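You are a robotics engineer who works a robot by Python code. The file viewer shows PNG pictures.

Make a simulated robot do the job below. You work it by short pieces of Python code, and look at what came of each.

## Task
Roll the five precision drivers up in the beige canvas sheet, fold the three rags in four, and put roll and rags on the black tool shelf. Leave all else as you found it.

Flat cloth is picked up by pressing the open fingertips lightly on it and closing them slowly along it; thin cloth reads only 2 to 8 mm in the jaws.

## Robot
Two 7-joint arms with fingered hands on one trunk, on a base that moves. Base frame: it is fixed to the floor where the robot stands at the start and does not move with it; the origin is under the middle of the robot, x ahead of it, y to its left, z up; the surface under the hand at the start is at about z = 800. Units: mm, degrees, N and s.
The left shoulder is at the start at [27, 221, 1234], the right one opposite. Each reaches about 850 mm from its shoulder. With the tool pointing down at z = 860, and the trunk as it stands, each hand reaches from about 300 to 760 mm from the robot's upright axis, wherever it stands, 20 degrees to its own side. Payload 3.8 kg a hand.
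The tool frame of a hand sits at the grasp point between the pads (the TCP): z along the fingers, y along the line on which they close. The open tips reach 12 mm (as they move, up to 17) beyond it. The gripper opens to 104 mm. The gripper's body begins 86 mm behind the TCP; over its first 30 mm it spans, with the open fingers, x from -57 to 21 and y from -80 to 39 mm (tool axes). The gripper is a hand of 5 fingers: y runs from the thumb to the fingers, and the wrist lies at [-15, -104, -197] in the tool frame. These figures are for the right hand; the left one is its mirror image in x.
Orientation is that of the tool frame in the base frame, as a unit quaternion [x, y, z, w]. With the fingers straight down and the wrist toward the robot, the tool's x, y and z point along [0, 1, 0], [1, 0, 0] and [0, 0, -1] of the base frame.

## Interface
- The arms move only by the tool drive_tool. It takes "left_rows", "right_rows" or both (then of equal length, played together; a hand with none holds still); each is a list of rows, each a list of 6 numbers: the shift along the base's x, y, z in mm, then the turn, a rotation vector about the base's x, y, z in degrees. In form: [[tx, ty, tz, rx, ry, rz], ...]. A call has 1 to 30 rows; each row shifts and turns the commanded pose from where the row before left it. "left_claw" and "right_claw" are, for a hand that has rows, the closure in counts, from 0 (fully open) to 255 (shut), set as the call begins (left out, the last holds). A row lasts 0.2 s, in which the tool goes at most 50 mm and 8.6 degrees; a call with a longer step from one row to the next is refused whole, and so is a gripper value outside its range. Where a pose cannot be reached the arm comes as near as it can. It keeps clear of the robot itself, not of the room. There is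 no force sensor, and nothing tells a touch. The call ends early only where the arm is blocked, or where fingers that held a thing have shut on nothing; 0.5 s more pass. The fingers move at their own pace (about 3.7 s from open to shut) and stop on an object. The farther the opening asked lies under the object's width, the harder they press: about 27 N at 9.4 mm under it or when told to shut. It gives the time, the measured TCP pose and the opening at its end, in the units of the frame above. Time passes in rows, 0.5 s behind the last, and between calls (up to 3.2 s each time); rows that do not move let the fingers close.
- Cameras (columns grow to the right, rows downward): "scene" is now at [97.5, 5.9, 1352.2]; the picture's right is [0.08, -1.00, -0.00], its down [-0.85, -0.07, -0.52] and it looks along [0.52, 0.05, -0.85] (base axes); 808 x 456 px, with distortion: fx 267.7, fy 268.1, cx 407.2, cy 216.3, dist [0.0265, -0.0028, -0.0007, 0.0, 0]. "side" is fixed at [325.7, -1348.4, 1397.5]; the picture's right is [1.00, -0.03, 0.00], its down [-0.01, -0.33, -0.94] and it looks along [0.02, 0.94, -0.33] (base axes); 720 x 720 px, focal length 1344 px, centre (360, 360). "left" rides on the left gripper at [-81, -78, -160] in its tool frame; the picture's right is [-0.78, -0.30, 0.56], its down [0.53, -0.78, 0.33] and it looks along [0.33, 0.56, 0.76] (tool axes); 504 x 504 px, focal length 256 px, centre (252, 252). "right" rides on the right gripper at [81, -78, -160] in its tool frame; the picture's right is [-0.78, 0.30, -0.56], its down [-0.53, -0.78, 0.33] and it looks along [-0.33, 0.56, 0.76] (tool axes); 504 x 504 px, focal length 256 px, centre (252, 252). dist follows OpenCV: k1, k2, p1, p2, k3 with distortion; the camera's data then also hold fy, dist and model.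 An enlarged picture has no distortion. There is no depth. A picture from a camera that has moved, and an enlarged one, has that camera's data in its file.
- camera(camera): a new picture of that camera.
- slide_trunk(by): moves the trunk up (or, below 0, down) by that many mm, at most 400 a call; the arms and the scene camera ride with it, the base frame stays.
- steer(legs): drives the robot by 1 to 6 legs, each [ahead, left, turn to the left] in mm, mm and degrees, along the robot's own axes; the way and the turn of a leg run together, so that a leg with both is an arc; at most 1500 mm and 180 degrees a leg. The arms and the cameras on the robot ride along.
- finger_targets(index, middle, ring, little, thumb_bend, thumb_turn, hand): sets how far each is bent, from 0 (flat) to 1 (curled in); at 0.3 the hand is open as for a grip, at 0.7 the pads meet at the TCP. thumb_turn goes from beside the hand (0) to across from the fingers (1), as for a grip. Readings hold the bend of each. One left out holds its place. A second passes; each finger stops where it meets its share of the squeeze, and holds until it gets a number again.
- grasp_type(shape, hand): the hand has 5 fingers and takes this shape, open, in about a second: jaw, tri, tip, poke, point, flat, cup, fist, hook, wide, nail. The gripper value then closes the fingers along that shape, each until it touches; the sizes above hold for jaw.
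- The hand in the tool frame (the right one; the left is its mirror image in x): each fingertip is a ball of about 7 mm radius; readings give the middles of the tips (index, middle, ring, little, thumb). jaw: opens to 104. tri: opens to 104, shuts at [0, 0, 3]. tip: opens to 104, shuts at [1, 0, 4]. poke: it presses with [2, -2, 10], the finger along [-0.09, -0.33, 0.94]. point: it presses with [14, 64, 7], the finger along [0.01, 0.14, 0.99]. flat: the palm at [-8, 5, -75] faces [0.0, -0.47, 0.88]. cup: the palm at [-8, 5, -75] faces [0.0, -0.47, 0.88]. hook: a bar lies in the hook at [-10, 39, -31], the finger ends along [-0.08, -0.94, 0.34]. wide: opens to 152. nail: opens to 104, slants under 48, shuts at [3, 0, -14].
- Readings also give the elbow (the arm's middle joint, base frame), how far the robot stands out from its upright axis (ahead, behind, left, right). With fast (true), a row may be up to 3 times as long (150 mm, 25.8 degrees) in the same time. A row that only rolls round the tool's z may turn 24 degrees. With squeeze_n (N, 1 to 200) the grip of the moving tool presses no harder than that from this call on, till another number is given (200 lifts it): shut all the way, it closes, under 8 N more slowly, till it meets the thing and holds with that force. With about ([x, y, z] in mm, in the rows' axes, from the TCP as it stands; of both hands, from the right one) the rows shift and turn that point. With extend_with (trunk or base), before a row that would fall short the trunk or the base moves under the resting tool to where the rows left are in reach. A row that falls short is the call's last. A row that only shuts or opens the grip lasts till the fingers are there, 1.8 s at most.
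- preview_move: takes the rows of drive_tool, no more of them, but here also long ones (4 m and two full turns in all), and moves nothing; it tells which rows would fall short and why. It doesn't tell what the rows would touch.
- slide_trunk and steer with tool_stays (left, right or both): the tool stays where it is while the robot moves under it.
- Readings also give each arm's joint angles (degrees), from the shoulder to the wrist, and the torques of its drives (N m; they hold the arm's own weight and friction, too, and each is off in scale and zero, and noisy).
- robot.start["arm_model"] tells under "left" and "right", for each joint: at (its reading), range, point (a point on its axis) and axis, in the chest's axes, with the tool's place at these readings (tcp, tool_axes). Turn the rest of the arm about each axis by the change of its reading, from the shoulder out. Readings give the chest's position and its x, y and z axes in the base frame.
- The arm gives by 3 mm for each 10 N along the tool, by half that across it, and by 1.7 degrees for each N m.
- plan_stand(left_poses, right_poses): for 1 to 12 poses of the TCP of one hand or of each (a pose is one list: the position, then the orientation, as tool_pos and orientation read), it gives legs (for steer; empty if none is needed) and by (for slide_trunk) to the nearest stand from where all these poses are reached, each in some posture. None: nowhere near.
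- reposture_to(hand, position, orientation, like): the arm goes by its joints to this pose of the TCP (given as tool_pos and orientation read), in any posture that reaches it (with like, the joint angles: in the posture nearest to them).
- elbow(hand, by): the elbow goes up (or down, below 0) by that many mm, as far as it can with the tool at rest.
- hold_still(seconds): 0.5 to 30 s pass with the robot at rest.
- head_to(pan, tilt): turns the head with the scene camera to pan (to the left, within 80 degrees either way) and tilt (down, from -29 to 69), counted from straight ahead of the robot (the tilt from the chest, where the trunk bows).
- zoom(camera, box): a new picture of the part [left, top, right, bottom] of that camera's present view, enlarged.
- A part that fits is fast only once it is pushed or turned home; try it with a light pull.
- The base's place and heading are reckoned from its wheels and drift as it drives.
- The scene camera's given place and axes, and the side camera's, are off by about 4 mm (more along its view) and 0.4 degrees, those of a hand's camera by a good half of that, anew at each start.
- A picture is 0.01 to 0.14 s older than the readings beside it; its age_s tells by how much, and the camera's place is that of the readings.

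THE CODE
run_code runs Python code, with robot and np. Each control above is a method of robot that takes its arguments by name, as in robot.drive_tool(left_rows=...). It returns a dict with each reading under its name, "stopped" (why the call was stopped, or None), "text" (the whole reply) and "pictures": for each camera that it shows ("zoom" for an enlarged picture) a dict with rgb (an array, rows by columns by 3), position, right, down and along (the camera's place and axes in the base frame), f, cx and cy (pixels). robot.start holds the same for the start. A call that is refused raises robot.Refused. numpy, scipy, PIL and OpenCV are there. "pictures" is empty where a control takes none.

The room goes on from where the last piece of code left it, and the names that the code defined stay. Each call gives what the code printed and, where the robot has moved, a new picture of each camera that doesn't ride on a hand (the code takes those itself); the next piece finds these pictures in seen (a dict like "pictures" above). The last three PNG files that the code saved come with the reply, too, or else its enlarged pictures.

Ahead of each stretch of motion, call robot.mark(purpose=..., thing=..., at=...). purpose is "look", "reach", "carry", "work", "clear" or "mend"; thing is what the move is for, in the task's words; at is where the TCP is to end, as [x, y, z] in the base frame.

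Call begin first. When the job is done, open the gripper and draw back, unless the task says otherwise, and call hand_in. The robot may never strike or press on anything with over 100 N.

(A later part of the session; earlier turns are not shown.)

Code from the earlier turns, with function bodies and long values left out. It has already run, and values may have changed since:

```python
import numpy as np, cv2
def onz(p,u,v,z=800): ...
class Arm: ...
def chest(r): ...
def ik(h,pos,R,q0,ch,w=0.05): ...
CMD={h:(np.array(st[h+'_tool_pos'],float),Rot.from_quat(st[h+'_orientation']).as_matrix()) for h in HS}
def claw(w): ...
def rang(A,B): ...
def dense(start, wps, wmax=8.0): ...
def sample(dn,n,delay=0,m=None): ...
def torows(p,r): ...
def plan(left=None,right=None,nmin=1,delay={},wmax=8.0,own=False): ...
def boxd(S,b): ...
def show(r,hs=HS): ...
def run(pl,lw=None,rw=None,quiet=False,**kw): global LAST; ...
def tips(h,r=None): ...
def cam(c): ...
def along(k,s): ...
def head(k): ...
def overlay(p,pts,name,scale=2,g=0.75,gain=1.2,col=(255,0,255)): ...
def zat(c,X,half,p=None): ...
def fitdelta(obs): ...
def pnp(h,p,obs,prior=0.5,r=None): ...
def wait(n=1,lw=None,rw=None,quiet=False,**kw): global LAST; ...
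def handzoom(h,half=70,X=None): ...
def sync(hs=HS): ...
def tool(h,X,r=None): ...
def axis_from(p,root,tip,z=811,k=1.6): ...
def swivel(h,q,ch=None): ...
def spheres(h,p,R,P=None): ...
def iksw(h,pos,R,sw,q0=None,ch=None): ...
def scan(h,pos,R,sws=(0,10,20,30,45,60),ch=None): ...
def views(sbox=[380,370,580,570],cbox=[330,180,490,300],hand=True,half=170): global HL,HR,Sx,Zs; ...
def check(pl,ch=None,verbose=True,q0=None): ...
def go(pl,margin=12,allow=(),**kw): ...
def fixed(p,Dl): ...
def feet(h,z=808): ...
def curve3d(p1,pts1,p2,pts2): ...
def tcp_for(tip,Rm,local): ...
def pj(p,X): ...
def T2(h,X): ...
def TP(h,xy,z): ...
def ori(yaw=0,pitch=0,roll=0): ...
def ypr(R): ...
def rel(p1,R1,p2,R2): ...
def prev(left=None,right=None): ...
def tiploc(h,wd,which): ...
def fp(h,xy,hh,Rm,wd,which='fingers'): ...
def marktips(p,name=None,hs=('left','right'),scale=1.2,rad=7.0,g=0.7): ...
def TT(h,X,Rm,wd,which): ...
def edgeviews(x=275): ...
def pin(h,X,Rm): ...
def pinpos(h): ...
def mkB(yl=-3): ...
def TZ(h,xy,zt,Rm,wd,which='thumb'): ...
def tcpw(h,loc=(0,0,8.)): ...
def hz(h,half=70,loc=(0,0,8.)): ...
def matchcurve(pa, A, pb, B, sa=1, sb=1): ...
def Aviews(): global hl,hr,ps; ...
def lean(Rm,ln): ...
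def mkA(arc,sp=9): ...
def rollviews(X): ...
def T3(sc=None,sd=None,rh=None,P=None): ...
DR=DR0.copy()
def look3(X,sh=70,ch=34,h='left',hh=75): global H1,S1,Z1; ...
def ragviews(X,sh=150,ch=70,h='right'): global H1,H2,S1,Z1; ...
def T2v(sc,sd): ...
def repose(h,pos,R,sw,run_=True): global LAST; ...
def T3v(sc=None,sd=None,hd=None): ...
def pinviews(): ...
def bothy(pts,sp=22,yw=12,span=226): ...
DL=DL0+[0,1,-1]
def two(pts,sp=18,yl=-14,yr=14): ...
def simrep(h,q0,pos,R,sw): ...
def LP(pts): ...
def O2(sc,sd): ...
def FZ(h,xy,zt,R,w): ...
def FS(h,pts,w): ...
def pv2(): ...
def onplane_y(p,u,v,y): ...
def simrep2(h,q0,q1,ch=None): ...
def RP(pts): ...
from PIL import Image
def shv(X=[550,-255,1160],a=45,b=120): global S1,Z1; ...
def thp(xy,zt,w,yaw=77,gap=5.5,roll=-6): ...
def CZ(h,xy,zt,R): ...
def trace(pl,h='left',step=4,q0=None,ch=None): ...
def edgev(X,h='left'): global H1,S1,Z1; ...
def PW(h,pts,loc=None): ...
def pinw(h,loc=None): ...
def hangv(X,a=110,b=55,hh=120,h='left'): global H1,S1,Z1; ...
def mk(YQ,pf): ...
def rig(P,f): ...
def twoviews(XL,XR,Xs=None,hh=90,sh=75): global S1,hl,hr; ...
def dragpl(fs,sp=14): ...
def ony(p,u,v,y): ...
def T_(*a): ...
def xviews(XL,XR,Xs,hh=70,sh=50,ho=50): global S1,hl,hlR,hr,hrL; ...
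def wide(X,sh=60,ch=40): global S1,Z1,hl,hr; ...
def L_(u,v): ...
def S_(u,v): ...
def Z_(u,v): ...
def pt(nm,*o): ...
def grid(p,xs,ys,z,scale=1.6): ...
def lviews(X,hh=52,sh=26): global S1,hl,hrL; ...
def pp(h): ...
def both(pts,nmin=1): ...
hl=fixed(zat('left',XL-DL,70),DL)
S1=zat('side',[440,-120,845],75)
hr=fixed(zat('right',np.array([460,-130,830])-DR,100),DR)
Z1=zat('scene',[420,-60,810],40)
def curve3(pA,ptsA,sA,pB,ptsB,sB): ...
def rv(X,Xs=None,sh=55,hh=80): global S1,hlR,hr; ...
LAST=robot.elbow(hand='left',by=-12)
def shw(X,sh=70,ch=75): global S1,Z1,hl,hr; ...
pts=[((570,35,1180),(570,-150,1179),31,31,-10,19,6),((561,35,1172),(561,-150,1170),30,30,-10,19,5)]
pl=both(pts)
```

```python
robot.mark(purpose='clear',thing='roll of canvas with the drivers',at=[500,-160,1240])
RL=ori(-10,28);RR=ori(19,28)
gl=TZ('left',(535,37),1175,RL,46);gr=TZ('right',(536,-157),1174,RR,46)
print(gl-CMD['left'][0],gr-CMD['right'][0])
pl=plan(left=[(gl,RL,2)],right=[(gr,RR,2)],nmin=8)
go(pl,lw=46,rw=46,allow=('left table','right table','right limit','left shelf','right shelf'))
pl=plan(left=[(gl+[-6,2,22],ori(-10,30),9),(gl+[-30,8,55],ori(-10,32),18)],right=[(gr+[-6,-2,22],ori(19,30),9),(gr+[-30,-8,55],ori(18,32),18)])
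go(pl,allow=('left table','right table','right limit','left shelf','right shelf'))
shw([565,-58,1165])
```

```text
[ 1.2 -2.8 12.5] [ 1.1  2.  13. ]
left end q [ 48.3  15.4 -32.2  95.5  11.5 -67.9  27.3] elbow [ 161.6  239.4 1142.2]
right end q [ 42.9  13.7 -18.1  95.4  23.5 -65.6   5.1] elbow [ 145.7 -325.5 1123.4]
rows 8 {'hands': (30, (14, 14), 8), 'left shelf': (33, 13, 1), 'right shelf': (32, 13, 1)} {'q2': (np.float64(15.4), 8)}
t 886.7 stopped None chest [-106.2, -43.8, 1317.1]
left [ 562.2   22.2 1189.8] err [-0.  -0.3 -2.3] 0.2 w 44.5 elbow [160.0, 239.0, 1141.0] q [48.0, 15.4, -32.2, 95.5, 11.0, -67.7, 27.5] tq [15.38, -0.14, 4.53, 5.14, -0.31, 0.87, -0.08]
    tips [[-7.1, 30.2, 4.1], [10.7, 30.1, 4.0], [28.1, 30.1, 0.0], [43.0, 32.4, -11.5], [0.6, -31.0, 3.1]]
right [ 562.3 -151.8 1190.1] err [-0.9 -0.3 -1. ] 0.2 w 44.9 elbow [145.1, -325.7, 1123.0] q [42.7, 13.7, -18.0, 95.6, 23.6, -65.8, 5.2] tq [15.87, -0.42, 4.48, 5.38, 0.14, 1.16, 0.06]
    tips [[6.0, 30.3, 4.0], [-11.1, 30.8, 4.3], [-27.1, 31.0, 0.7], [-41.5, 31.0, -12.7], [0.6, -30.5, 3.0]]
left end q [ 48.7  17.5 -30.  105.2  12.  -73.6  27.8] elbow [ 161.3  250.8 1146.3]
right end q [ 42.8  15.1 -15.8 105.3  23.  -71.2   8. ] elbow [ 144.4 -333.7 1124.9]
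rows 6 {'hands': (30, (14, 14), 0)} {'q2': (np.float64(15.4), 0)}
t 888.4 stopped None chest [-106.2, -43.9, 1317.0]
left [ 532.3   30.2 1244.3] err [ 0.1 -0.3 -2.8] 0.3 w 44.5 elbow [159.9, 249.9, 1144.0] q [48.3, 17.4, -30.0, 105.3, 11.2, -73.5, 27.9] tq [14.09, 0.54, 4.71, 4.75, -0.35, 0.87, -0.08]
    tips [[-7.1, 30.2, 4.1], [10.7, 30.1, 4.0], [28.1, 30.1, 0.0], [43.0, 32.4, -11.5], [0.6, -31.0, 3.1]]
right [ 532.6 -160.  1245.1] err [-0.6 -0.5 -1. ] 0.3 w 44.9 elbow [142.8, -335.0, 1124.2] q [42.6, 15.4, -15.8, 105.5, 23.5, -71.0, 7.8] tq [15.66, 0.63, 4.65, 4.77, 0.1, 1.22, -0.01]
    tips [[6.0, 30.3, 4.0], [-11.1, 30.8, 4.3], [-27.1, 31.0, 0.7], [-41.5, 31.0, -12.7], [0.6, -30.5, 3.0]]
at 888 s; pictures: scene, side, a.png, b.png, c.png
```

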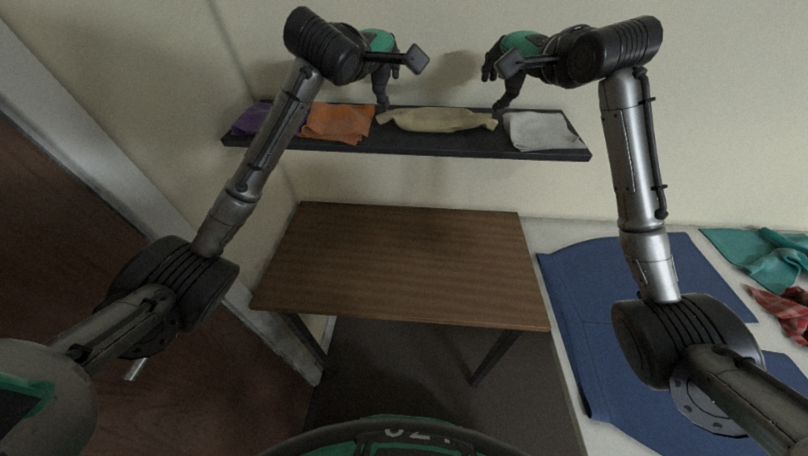

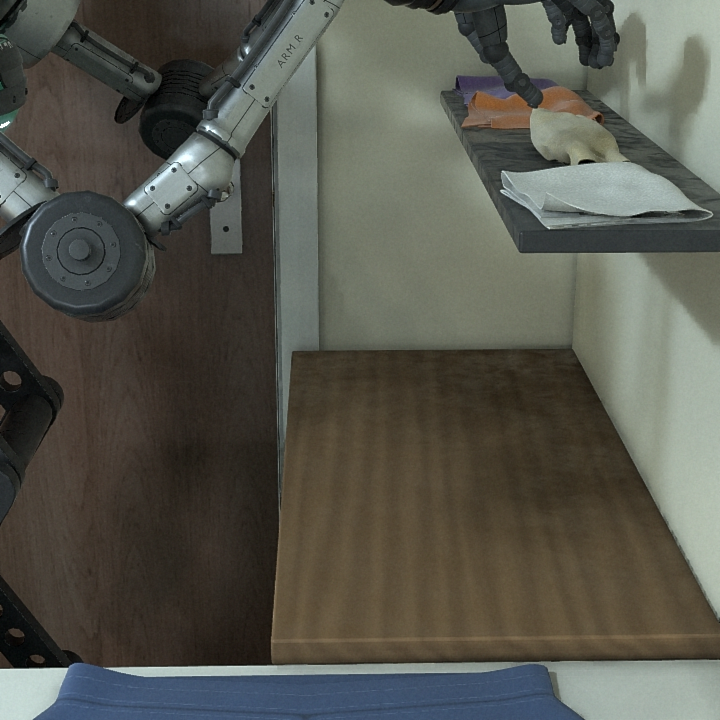

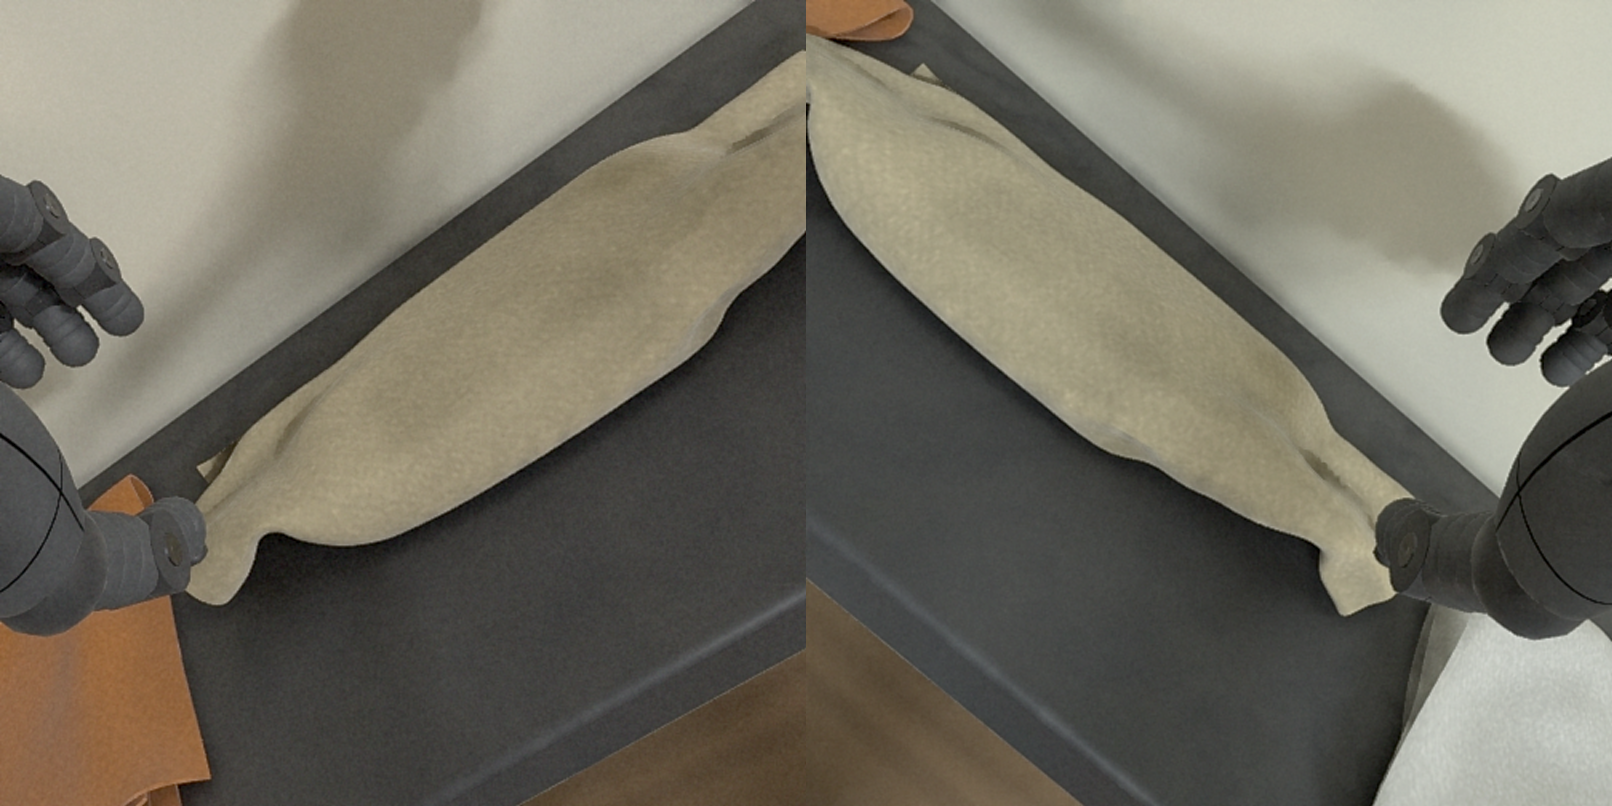

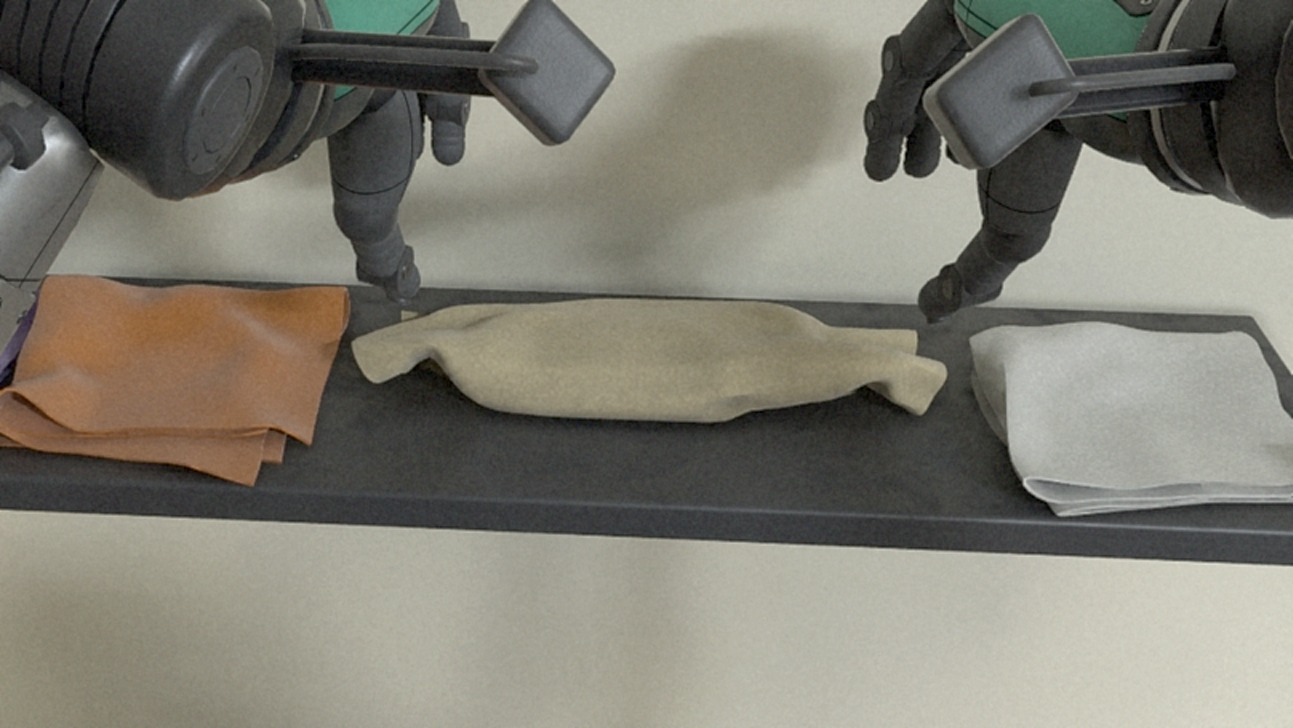

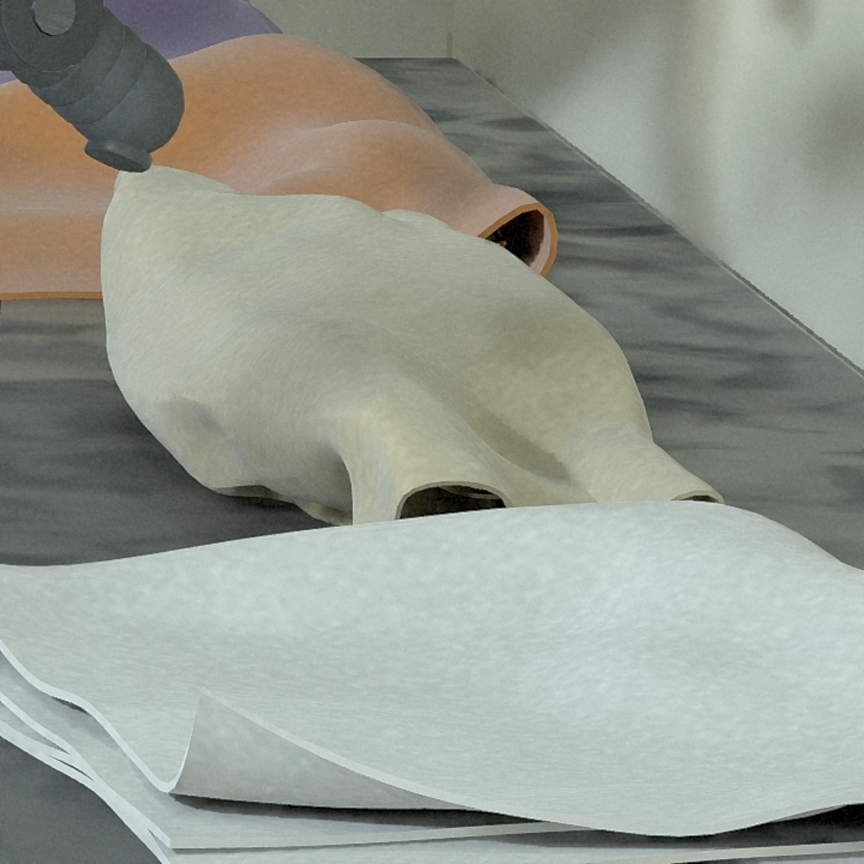

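```python
for nm,(u,v) in {'near':(104,330),'far':(645,420),'top':(350,200),'nearlow':(190,470)}.items():
    for y in (10,-30,-70,-100):
        print(nm,y,np.round(ony(S1,u/1.2,v/1.2,y),1))
for nm,(u,v,z) in {'near':(600,421,1158),'far':(600,298,1172),'L':(352,345,1160),'R':(947,372,1160),'white':(970,340,1155),'orange':(350,300,1155)}.items():
    print(nm,np.round(onz(Z1,u/1.6,v/1.6,z),1))
hl2=fixed(zat('left',np.array([570,40,1160])-DL,60),DL); marktips(hl2,'a.png',hs=(),scale=1.7)
hr2=fixed(zat('right',np.array([570,-150,1160])-DR,60),DR); marktips(hr2,'b.png',hs=(),scale=1.7)
Z2=zat('scene',[565,-58,1165],70); marktips(Z2,'c.png',hs=(),scale=1.8);
```

```text
near 10 [ 534.7   10.  1158. ]
near -30 [ 528.6  -30.  1165.1]
near -70 [ 522.4  -70.  1172.1]
near -100 [ 517.8 -100.  1177.4]
far 10 [ 625.2   10.  1142.7]
far -30 [ 616.4  -30.  1150.2]
far -70 [ 607.6  -70.  1157.7]
far -100 [ 601.  -100.  1163.3]
top 10 [ 574.3   10.  1179.2]
top -30 [ 567.   -30.  1185.6]
top -70 [ 559.6  -70.  1192. ]
top -100 [ 554.2 -100.  1196.8]
nearlow 10 [ 550.    10.  1134.7]
nearlow -30 [ 543.4  -30.  1142.5]
nearlow -70 [ 536.8  -70.  1150.2]
nearlow -100 [ 531.8 -100.  1156. ]
near [ 523.3  -37.8 1158. ]
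far [ 610.   -34.6 1172. ]
L [ 579.2   78.7 1160. ]
R [ 574.3 -192.2 1160. ]
white [ 616.2 -210.3 1155. ]
orange [ 635.3   89.1 1155. ]
at 888 s; pictures: a.png, b.png, c.png
```

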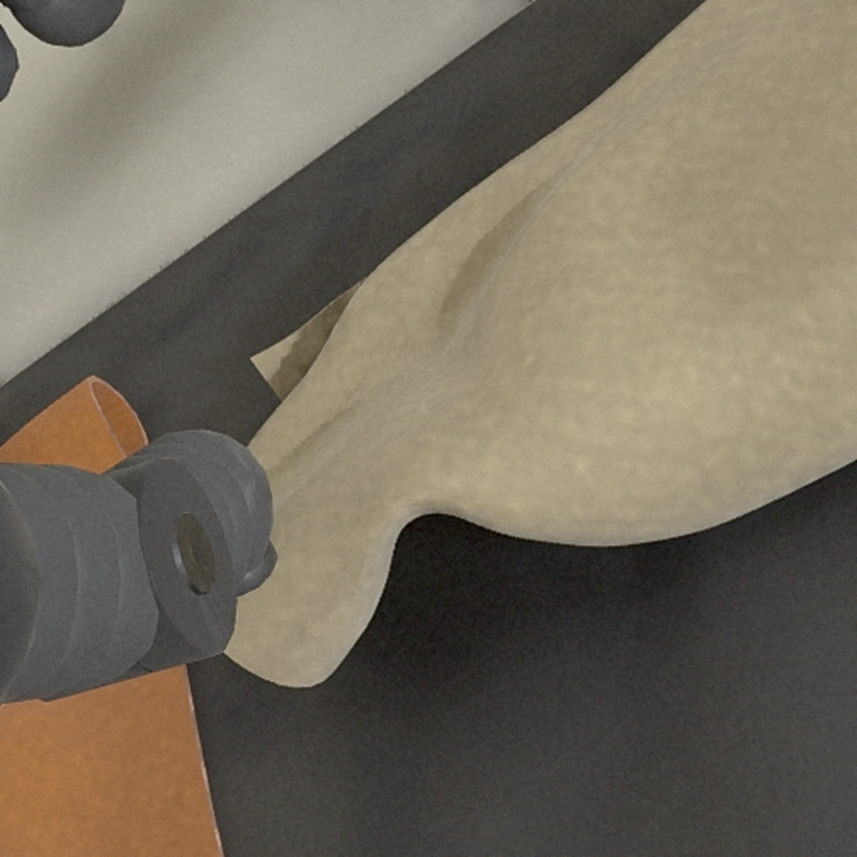

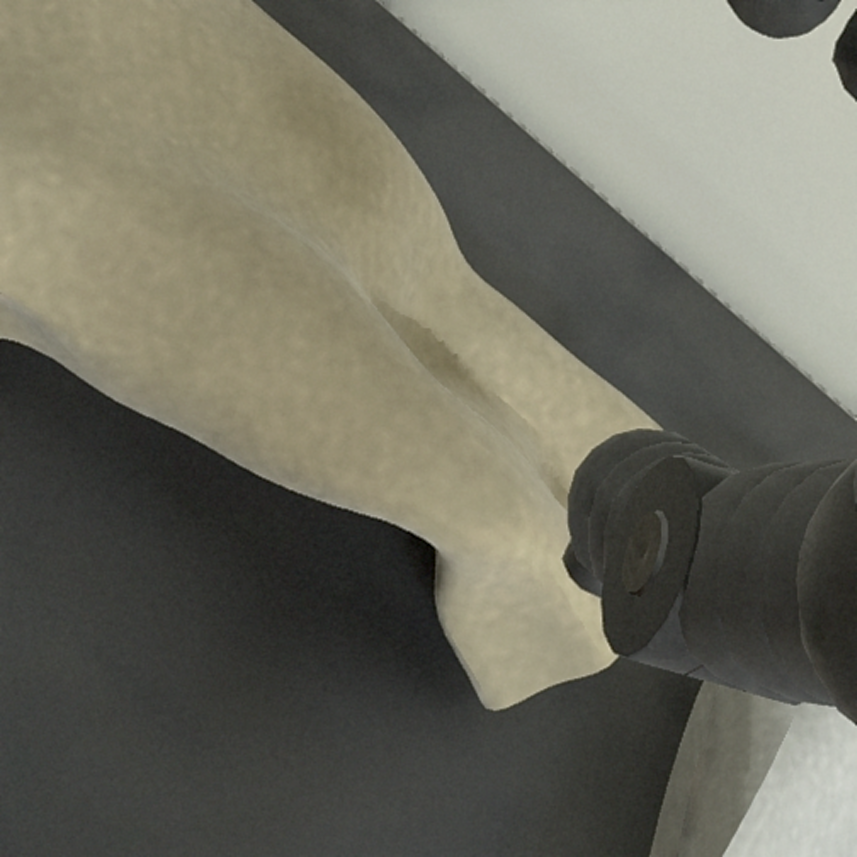

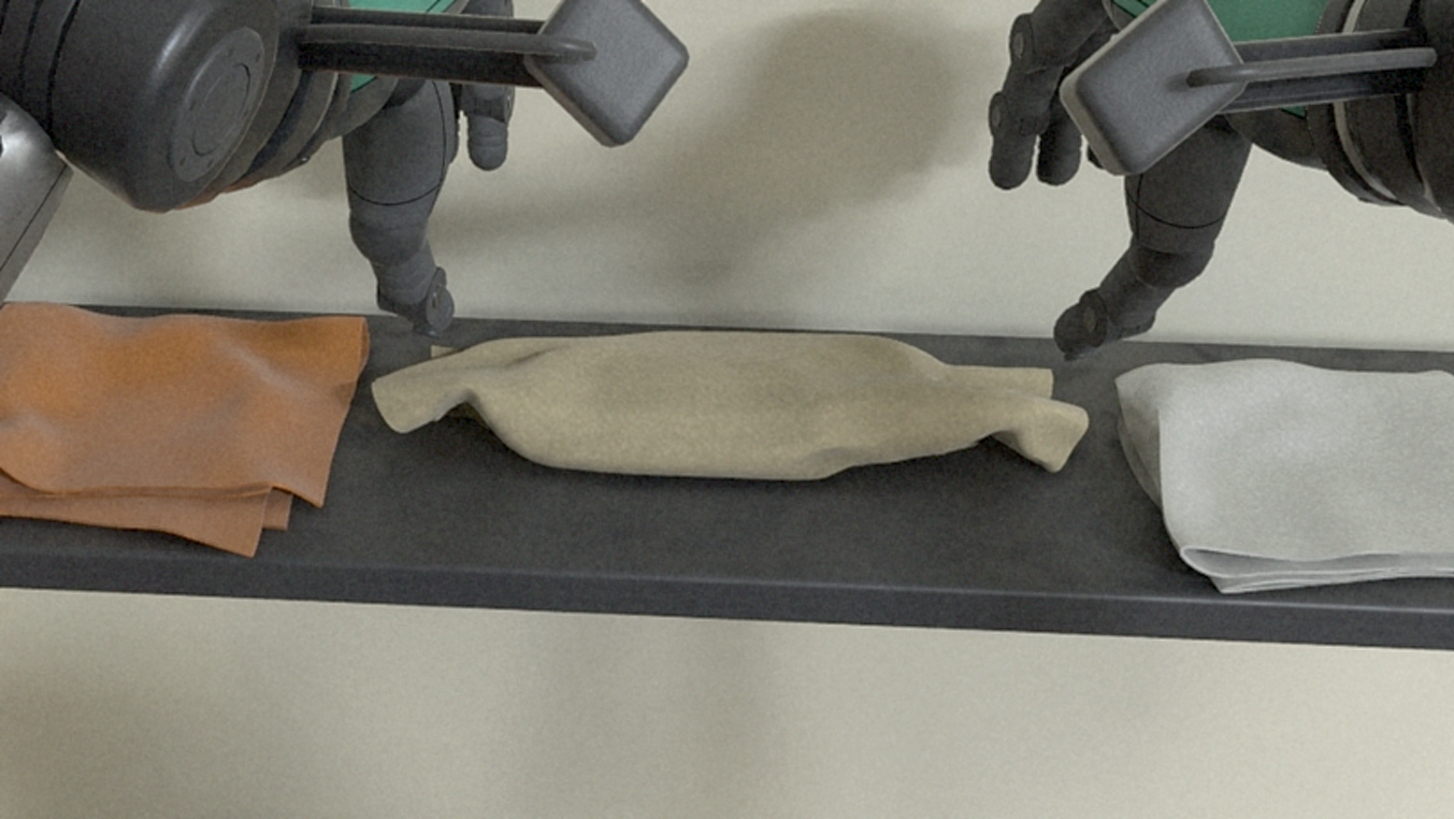

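```python
for nm,(u,v,z) in {'dep1':(600,290,1183),'dep2':(390,410,1183),'groove L':(290,440,1172),'groove R':(740,145,1170),'far sil a':(400,310,1178),'far sil b':(600,168,1178),'near a':(450,500,1165),'near b':(690,355,1165),'tail corner':(197,468,1149),'tail edge':(238,442,1149)}.items():
    print(nm,np.round(onz(hl,u/1.6,v/1.6,z),1))
for nm,(u,v,z) in {'dep1':(1125,345,1183),'dep2':(990,200,1183),'groove R':(1320,462,1170),'far sil a':(1100,200,1178),'far sil b':(1290,360,1178),'near a':(900,280,1165),'near b':(1100,445,1165),'tail corner':(925,65,1149)}.items():
    print(nm,np.round(onz(hr,(u-806)/1.6,v/1.6,z),1))
for pt in (25,0,-15,-25):
  for yw in (0,8):
    R_=ori(yw,pt); p=tcp_for(T2('right',[575 if pt>0 else 555,-50,1175]),R_,[0,0,3])
    for dz in (0,60):
        c,A=chest(LAST)
        q,e,er,P=ik('right',p,R_,np.array(LAST['right_joint angles']),(c+[0,0,dz],A))
        print(pt,yw,dz,np.round(q),round(e,1),round(er,1),np.round(P[3]))
```

```text
dep1 [ 537.   -69.9 1183. ]
dep2 [ 544.8   -9.  1183. ]
groove L [ 573.1   23.  1172. ]
groove R [ 568.  -132.3 1170. ]
far sil a [ 587.5  -30.9 1178. ]
far sil b [ 586.8 -104.9 1178. ]
near a [ 524.2   -7.  1165. ]
near b [ 521.2  -74.6 1165. ]
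tail corner [ 621.6   68.  1149. ]
tail edge [ 619.8   47.6 1149. ]
dep1 [ 539.4  -77.5 1183. ]
dep2 [ 549.   -18.6 1183. ]
groove R [ 572.4 -142.9 1170. ]
far sil a [ 592.2  -26.3 1178. ]
far sil b [ 593.8 -112.  1178. ]
near a [ 523.2  -23.4 1165. ]
near b [ 524.1  -92.2 1165. ]
tail corner [ 626.5   75.7 1149. ]
25 0 0 [ 51.  -3. -31.  83.  -9. -74.  33.] 0.0 0.0 [ 172. -237. 1148.]
25 0 60 [ 44.  -2. -32.  82. -12. -67.  35.] 0.0 0.0 [ 152. -239. 1182.]
25 8 0 [ 50.  -0. -29.  84.  -0. -70.  24.] 0.0 0.0 [ 170. -249. 1144.]
25 8 60 [ 43.  -0. -29.  83.  -4. -63.  25.] 0.0 0.0 [ 149. -250. 1178.]
0 0 0 [ 66.  -7. -28.  63.   8. -91.  28.] 0.1 0.0 [ 207. -218. 1221.]
0 0 60 [ 59.  -6. -29.  65.   6. -86.  29.] 0.0 0.0 [ 194. -222. 1248.]
0 8 0 [ 66.  -5. -27.  64.  13. -90.  20.] 0.1 0.0 [ 207. -226. 1219.]
0 8 60 [ 59.  -4. -28.  65.  11. -84.  21.] 0.0 0.0 [ 194. -230. 1247.]
-15 0 0 [ 83. -13. -24.  31.  15. -91.  23.] 0.2 0.1 [ 217. -190. 1307.]
-15 0 60 [ 75. -11. -26.  36.  14. -88.  24.] 0.2 0.1 [ 214. -195. 1326.]
-15 8 0 [ 83. -12. -24.  31.  18. -90.  15.] 0.2 0.1 [ 218. -193. 1307.]
-15 8 60 [ 75. -11. -25.  36.  16. -87.  16.] 0.2 0.1 [ 215. -198. 1326.]
-25 0 0 [ 93. -16. -21.  12.  18. -87.  20.] 10.6 4.6 [ 210. -177. 1356.]
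-25 0 60 [ 87. -16. -22.  12.  17. -83.  20.] 8.6 3.7 [ 213. -176. 1388.]
-25 8 0 [ 93. -15. -21.  12.  20. -86.  12.] 11.2 4.9 [ 211. -178. 1356.]
-25 8 60 [ 87. -15. -22.  12.  19. -82.  12.] 9.2 4.0 [ 213. -177. 1388.]
at 888 s; pictures: none, as the robot has not moved
```

```python
robot.mark(purpose='mend',thing='roll of canvas with the drivers',at=[573,-48,1205])
RR=ori(3,21)
gr=TZ('right',(536,-48),1197,RR,64)
RLf=ori(4,40); pl_=np.array([440,135,1275.])
pl=plan(left=[(np.array([505,90,1262.]),ori(-3,36),26),(pl_,RLf,22)],right=[(np.array([548,-115,1250.]),ori(12,28),20),(gr+[0,-4,18],ori(4,22),18),(gr,RR,9)])
print(gr); r=check(pl); trace(pl,'left',2); trace(pl,'right',2)
```

```text
[ 574.9  -49.1 1214. ]
left end q [ 34.   29.7 -20.  132.7   2.5 -84.1  35.4] elbow [  99.2  312.7 1115.5]
right end q [ 56.9  -3.1 -29.9  79.9  -1.3 -78.5  28.4] elbow [ 189.  -235.2 1175.7]
rows 10 {'hands': (20, (14, 14), 3), 'left leftwall': (16, 16, 10), 'left lever': (20, 16, 10)} {'q2': (np.float64(17.4), 0)}
0 [ 532.   30. 1247.] E [ 161.  250. 1146.] q [ 49.  17. -30. 105.  12. -74.  28.] sw 33
2 [ 524.   56. 1253.] E [ 152.  264. 1141.] q [ 47.  20. -28. 109.  11. -75.  29.] sw 33
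4 [ 507.   87. 1261.] E [ 138.  281. 1133.] q [ 43.  23. -25. 115.   8. -77.  31.] sw 34
6 [ 486.  109. 1267.] E [ 124.  294. 1126.] q [ 40.  26. -23. 122.   6. -79.  32.] sw 34
8 [ 461.  126. 1272.] E [ 110.  306. 1120.] q [ 37.  28. -21. 128.   4. -82.  34.] sw 35
10 [ 440.  135. 1275.] E [  99.  313. 1116.] q [ 34.  30. -20. 133.   2. -84.  35.] sw 36
0 [ 533. -159. 1246.] E [ 145. -334. 1125.] q [ 43.  15. -16. 105.  23. -71.   8.] sw 22
2 [ 542. -133. 1250.] E [ 161. -311. 1137.] q [ 47.  11. -20. 102.  16. -75.  13.] sw 22
4 [ 554. -100. 1249.] E [ 177. -282. 1154.] q [ 52.   6. -24.  95.   9. -78.  19.] sw 22
6 [ 568.  -70. 1242.] E [ 188. -255. 1171.] q [ 56.   1. -27.  87.   3. -78.  23.] sw 23
8 [ 575.  -51. 1226.] E [ 191. -236. 1180.] q [ 58.  -3. -29.  80.  -1. -79.  27.] sw 23
10 [ 575.  -49. 1214.] E [ 189. -235. 1176.] q [ 57.  -3. -30.  80.  -1. -78.  28.] sw 23
at 888 s; pictures: none, as the robot has not moved
```

```python
for P_,yw,pt in (([450,110,1255],14,46),([440,100,1250],10,48),([430,90,1245],8,50)):
    RLf=ori(yw,pt); pl_=np.array(P_,float)
    pl=plan(left=[(np.array([495,70,1256.]),ori(-2,40),24),(pl_,RLf,20)],right=[(np.array([548,-120,1250.]),ori(13,28),17),(gr+[0,-4,18],ori(4,22),17),(gr,RR,9)],own=True)
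    r=check(pl)
```

```text
left end q [ 33.2  23.3 -31.9 129.  -22.1 -85.1  43.7] elbow [ 102.3  278.2 1098.5]
right end q [ 56.9  -3.  -30.   79.9  -1.3 -78.5  28.5] elbow [ 189.1 -235.6 1175.9]
rows 11 {'hands': (22, (7, 14), 11), 'left lever': (25, 16, 7)} {'q2': (np.float64(17.4), 0)}
left end q [ 29.4  25.  -31.7 132.2 -21.9 -80.6  44.1] elbow [  86.1  286.2 1090.6]
right end q [ 56.9  -3.  -30.   79.9  -1.3 -78.5  28.5] elbow [ 189.1 -235.6 1175.9]
rows 11 {'hands': (19, (3, 14), 11), 'left lever': (14, 16, 7), 'left leftwall': (43, 16, 11)} {'q2': (np.float64(17.4), 0)}
left end q [ 26.4  25.7 -32.7 134.3 -24.3 -77.7  45.2] elbow [  73.4  289.2 1084. ]
right end q [ 56.9  -3.  -30.   79.9  -1.3 -78.5  28.5] elbow [ 189.1 -235.6 1175.9]
rows 11 {'hands': (15, (3, 14), 11), 'left lever': (7, 16, 7), 'left leftwall': (40, 16, 11)} {'q2': (np.float64(17.4), 0)}
at 888 s; pictures: none, as the robot has not moved
```

```python
RLf=ori(10,38); pl_=np.array([520,130,1285.])
pl=plan(left=[(np.array([526,80,1268.]),ori(0,35),24),(pl_,RLf,20)],right=[(np.array([548,-120,1250.]),ori(13,28),18),(gr+[0,-4,18],ori(4,22),18),(gr,RR,9)],own=True)
go(pl,rw=64,allow=('left table','right table','right limit','left shelf','right shelf'))
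print(tips('right')+DR)
def midv(X=(565,-50,1168)):
    global hl,hr,S1,Z1
    hl=fixed(zat('left',np.array(X)-DL,110),DL); hr=fixed(zat('right',np.array(X)-DR,135),DR)
    Image.fromarray(np.hstack([marktips(hl,hs=(),scale=1.6),marktips(hr,hs=(),scale=1.6)])).save('a.png')
    Z1=zat('scene',X,70); marktips(Z1,'b.png',hs=(),scale=1.6)
    S1=zat('side',np.array(X)+[0,0,8],65); marktips(S1,'c.png',hs=())
midv()
```

```text
left end q [ 46.9  22.3 -26.1 112.9  -3.1 -82.8  36.5] elbow [ 150.9  275.6 1145.2]
right end q [ 56.9  -3.  -30.   79.9  -1.3 -78.5  28.5] elbow [ 189.1 -235.6 1175.9]
rows 10 {'hands': (-6, (14, 14), 6)} {'q2': (np.float64(17.4), 0)}
NOT RUN: ['hands']
Traceback (most recent call last):
  File "code442", line 3, in <module>
    go(pl,rw=64,allow=('left table','right table','right limit','left shelf','right shelf'))
    ~~^^^^^^^^^^^^^^^^^^^^^^^^^^^^^^^^^^^^^^^^^^^^^^^^^^^^^^^^^^^^^^^^^^^^^^^^^^^^^^^^^^^^^^
  File "code47", line 31, in go
    if bad: print('NOT RUN:',bad);raise SystemExit
                                  ^^^^^^^^^^^^^^^^
SystemExit
at 888 s; pictures: none, as the robot has not moved
```

```python
RLf=ori(2,42); pl_=np.array([500,120,1350.])
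pl=plan(left=[(np.array([520,80,1295.]),ori(-4,37),30),(pl_,RLf,26)],right=[(np.array([548,-120,1250.]),ori(13,28),17),(gr+[0,-4,18],ori(4,22),17),(gr,RR,9)],own=True)
go(pl,rw=64,allow=('left table','right table','right limit','left shelf','right shelf'))
print(tips('right')+DR)
def midv(X=(565,-50,1168)):
    global hl,hr,S1,Z1
    hl=fixed(zat('left',np.array(X)-DL,80),DL); hr=fixed(zat('right',np.array(X)-DR,135),DR)
    Image.fromarray(np.hstack([marktips(hl,hs=(),scale=1.6),marktips(hr,hs=(),scale=1.6)])).save('a.png')
    Z1=zat('scene',X,70); marktips(Z1,'b.png',hs=(),scale=1.6)
    S1=zat('side',np.array(X)+[0,0,8],65); marktips(S1,'c.png',hs=())
midv()
```

```text
left end q [ 51.6  23.6 -22.3 117.    6.7 -82.8  30.4] elbow [ 162.4  283.3 1166. ]
right end q [ 56.9  -3.  -30.   79.9  -1.3 -78.5  28.5] elbow [ 189.1 -235.6 1175.9]
rows 11 {'hands': (30, (14, 14), 4)} {'q2': (np.float64(17.4), 0)}
t 891.2 stopped None chest [-106.6, -44.0, 1318.0]
left [ 499.8  120.1 1347.5] err [-0.2  0.1 -2.5] 0.3 w 44.7 elbow [160.7, 286.9, 1167.1] q [51.5, 24.4, -23.1, 117.1, 6.7, -82.6, 31.3] tq [13.52, 1.52, 4.22, 3.09, -0.54, 0.97, -0.02]
    tips [[-7.1, 30.2, 4.1], [10.7, 30.1, 4.0], [28.1, 30.1, 0.0], [43.0, 32.4, -11.5], [0.6, -31.0, 3.1]]
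right [ 574.   -49.4 1213.2] err [-0.9 -0.3 -0.8] 0.1 w 62.2 elbow [204.9, -284.1, 1208.0] q [64.7, 7.7, -44.8, 80.3, 11.9, -77.4, 40.6] tq [18.43, -1.41, 6.28, 5.23, -0.47, 0.97, -0.04]
    tips [[5.8, 39.6, 5.0], [-11.0, 38.2, 3.9], [-27.5, 38.8, 0.7], [-41.7, 41.9, -12.0], [0.3, -39.8, 3.1]]
[[ 609.9  -38.6 1217.3]
 [ 609.1  -55.5 1217.7]
 [ 609.4  -72.  1220.9]
 [ 608.4  -86.3 1233.9]
 [ 535.5  -47.9 1190.5]]
at 891 s; pictures: scene, side, a.png, b.png, c.png
```

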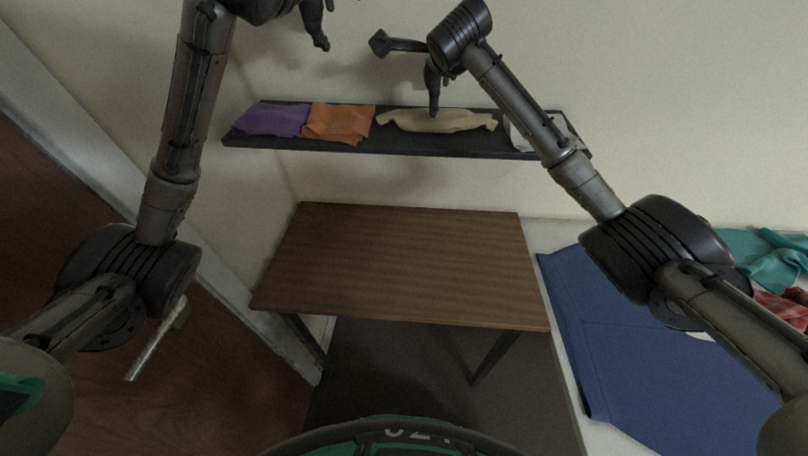

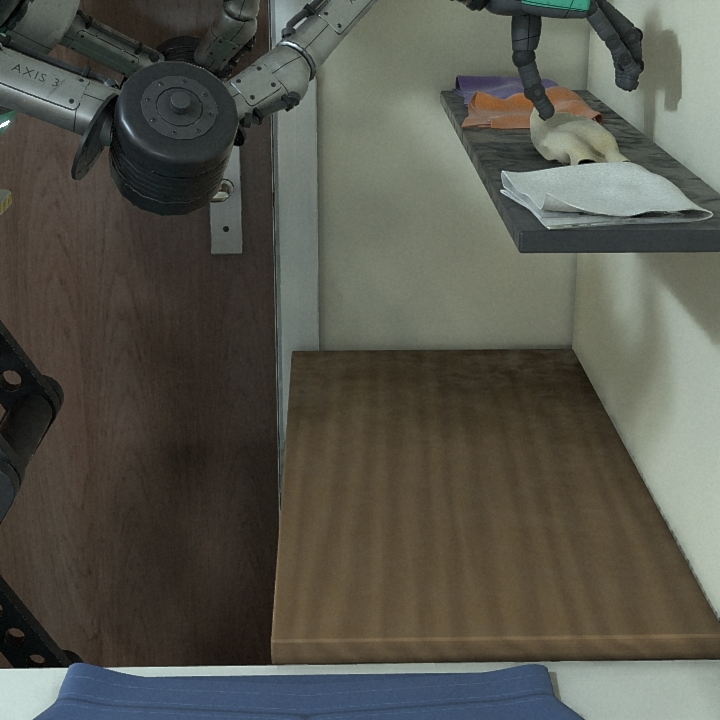

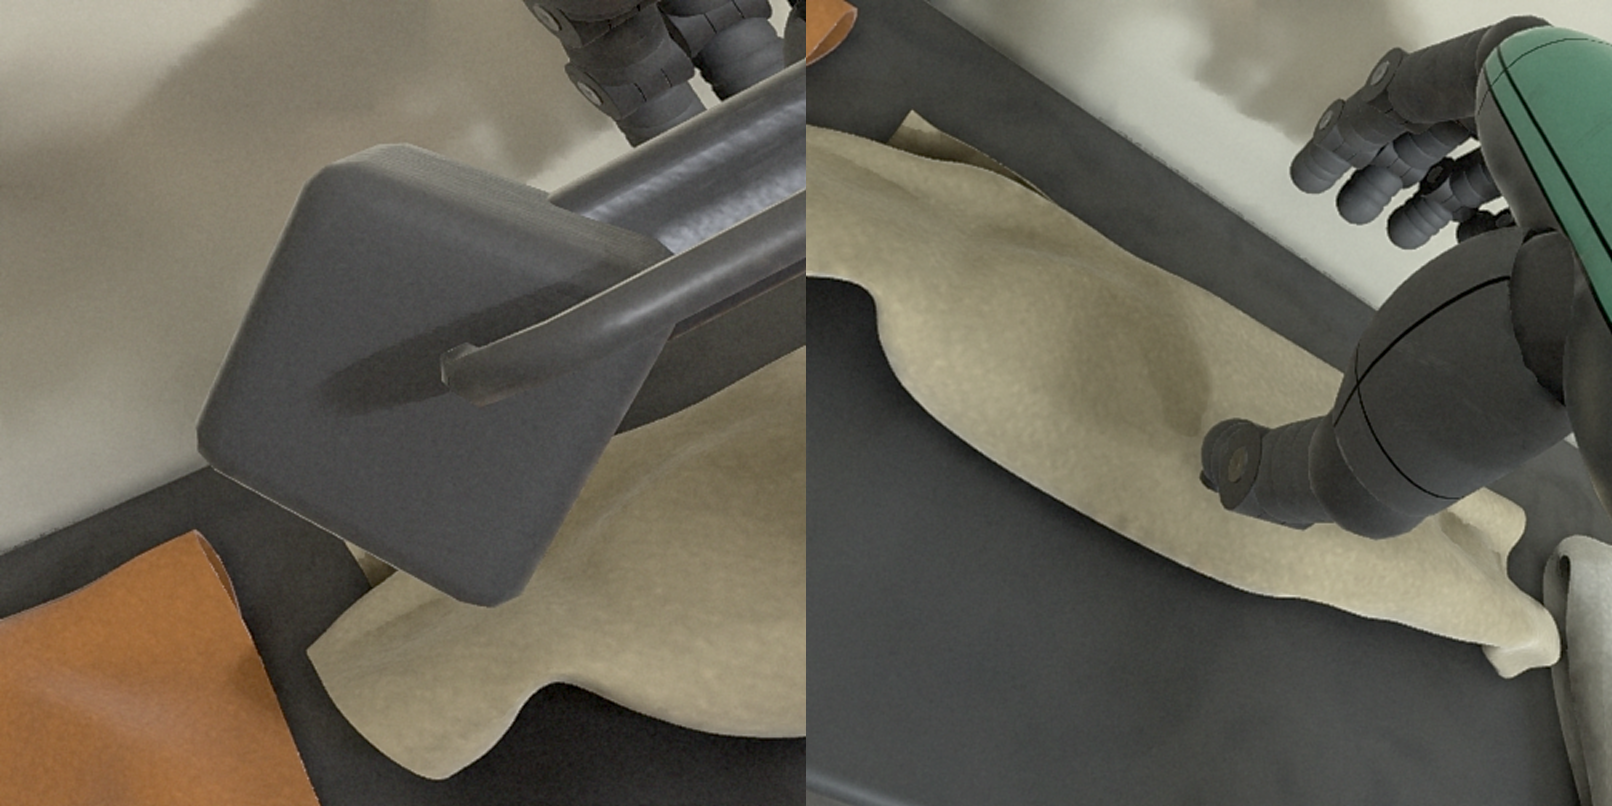

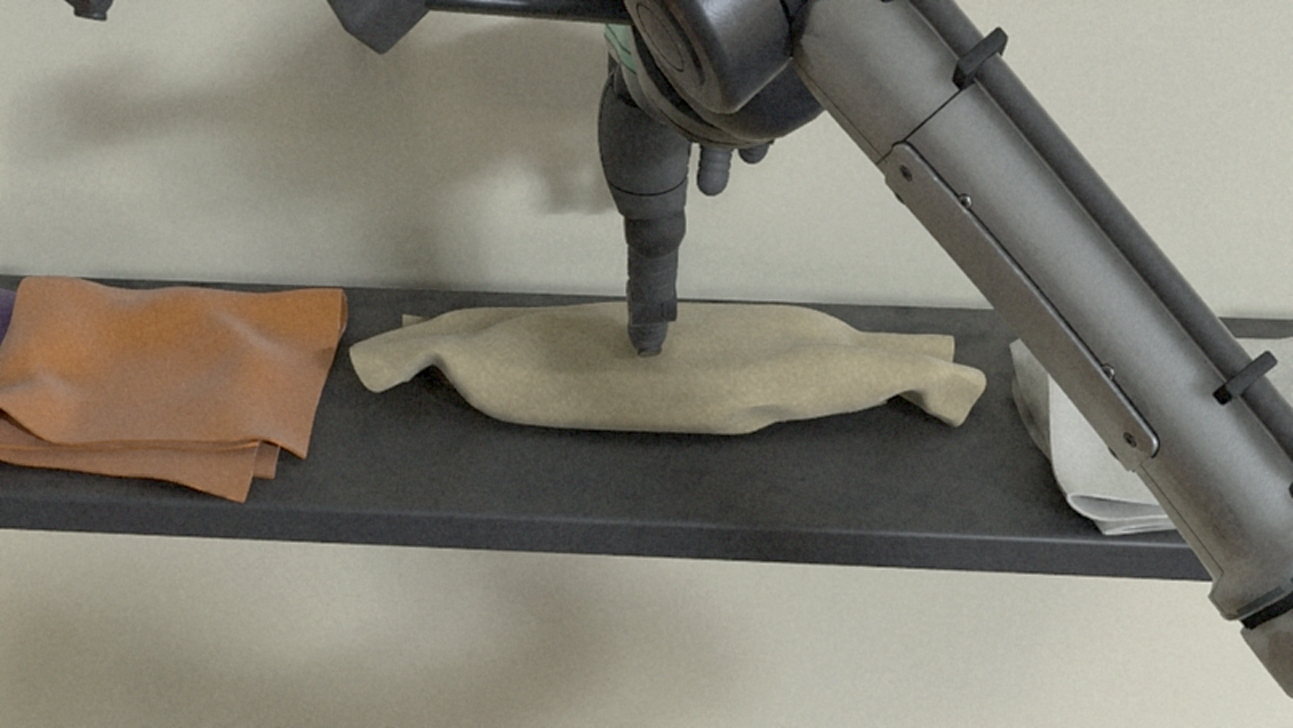

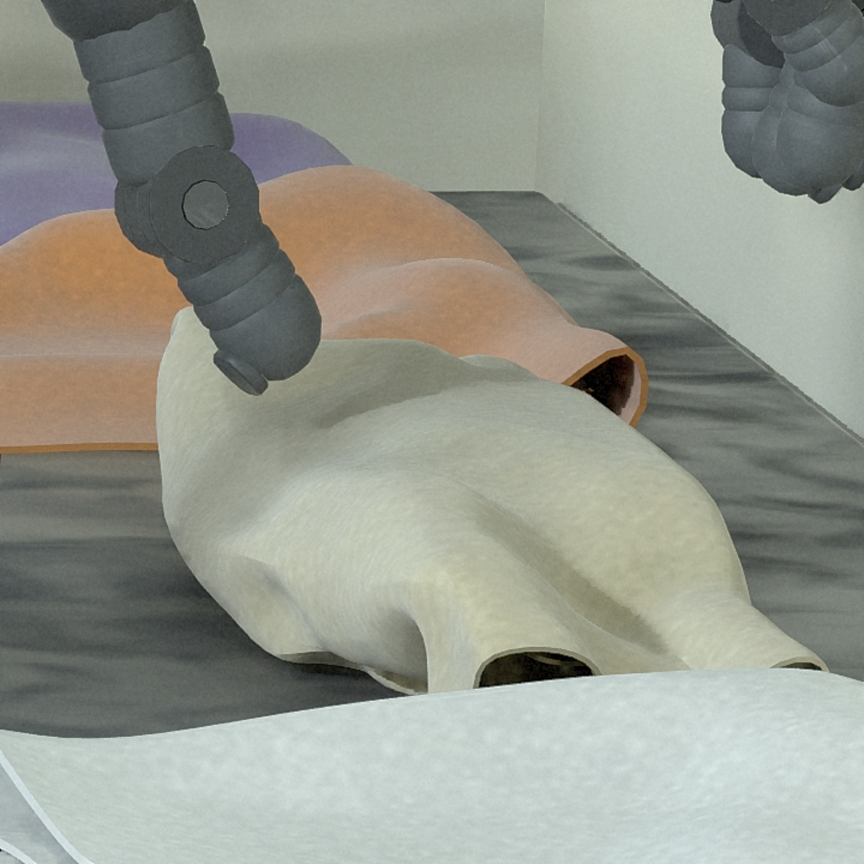

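```python
for nm,(u,v,z) in {'tail corner':(912,112,1149),'tail edge':(1045,198,1149),'far':(1150,262,1175),'far2':(1340,372,1175),'near':(1080,520,1160),'near2':(1250,592,1160)}.items():
    print(nm,np.round(onz(hr,(u-806)/1.6,v/1.6,z),1))
RR=ori(3,19)
g1=TZ('right',(539,-48),1180,RR,64); g2=TZ('right',(538,-48),1167,RR,64)
go(plan(right=[(g1,RR,7),(g2,RR,5)]),allow=('left table','right table','right limit','left shelf','right shelf'))
print(tips('right')+DR)
midv()
```

```text
tail corner [ 615.7   59.9 1149. ]
tail edge [ 615.    14.4 1149. ]
far [ 590.6  -17.4 1175. ]
far2 [ 594.2  -87.3 1175. ]
near [ 525.9  -30.1 1160. ]
near2 [ 528.7  -78.2 1160. ]
right end q [ 62.9   7.4 -45.6  77.9  11.8 -75.4  40.9] elbow [ 201.  -282.3 1199.6]
rows 7 {'hands': (43, (12, 14), 0), 'right shelf': (42, 13, 7)} {}
t 893.6 stopped None chest [-107.0, -44.0, 1317.9]
right [ 576.8  -49.8 1182.6] err [-0.7 -0.7 -0.1] 0.2 w 62.5 elbow [200.9, -282.1, 1199.1] q [62.7, 7.4, -45.2, 78.1, 11.8, -75.6, 40.6] tq [17.54, -2.24, 6.16, 4.18, -0.43, 1.02, 0.0]
    tips [[5.8, 39.6, 5.0], [-11.0, 38.2, 3.9], [-27.5, 38.8, 0.7], [-41.7, 41.9, -12.0], [0.3, -39.8, 3.1]]
[[ 613.   -38.9 1185.2]
 [ 612.2  -55.8 1185.7]
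 [ 612.7  -72.3 1188.9]
 [ 612.2  -86.6 1201.9]
 [ 537.7  -48.4 1161.3]]
at 894 s; pictures: scene, side, a.png, b.png, c.png
```

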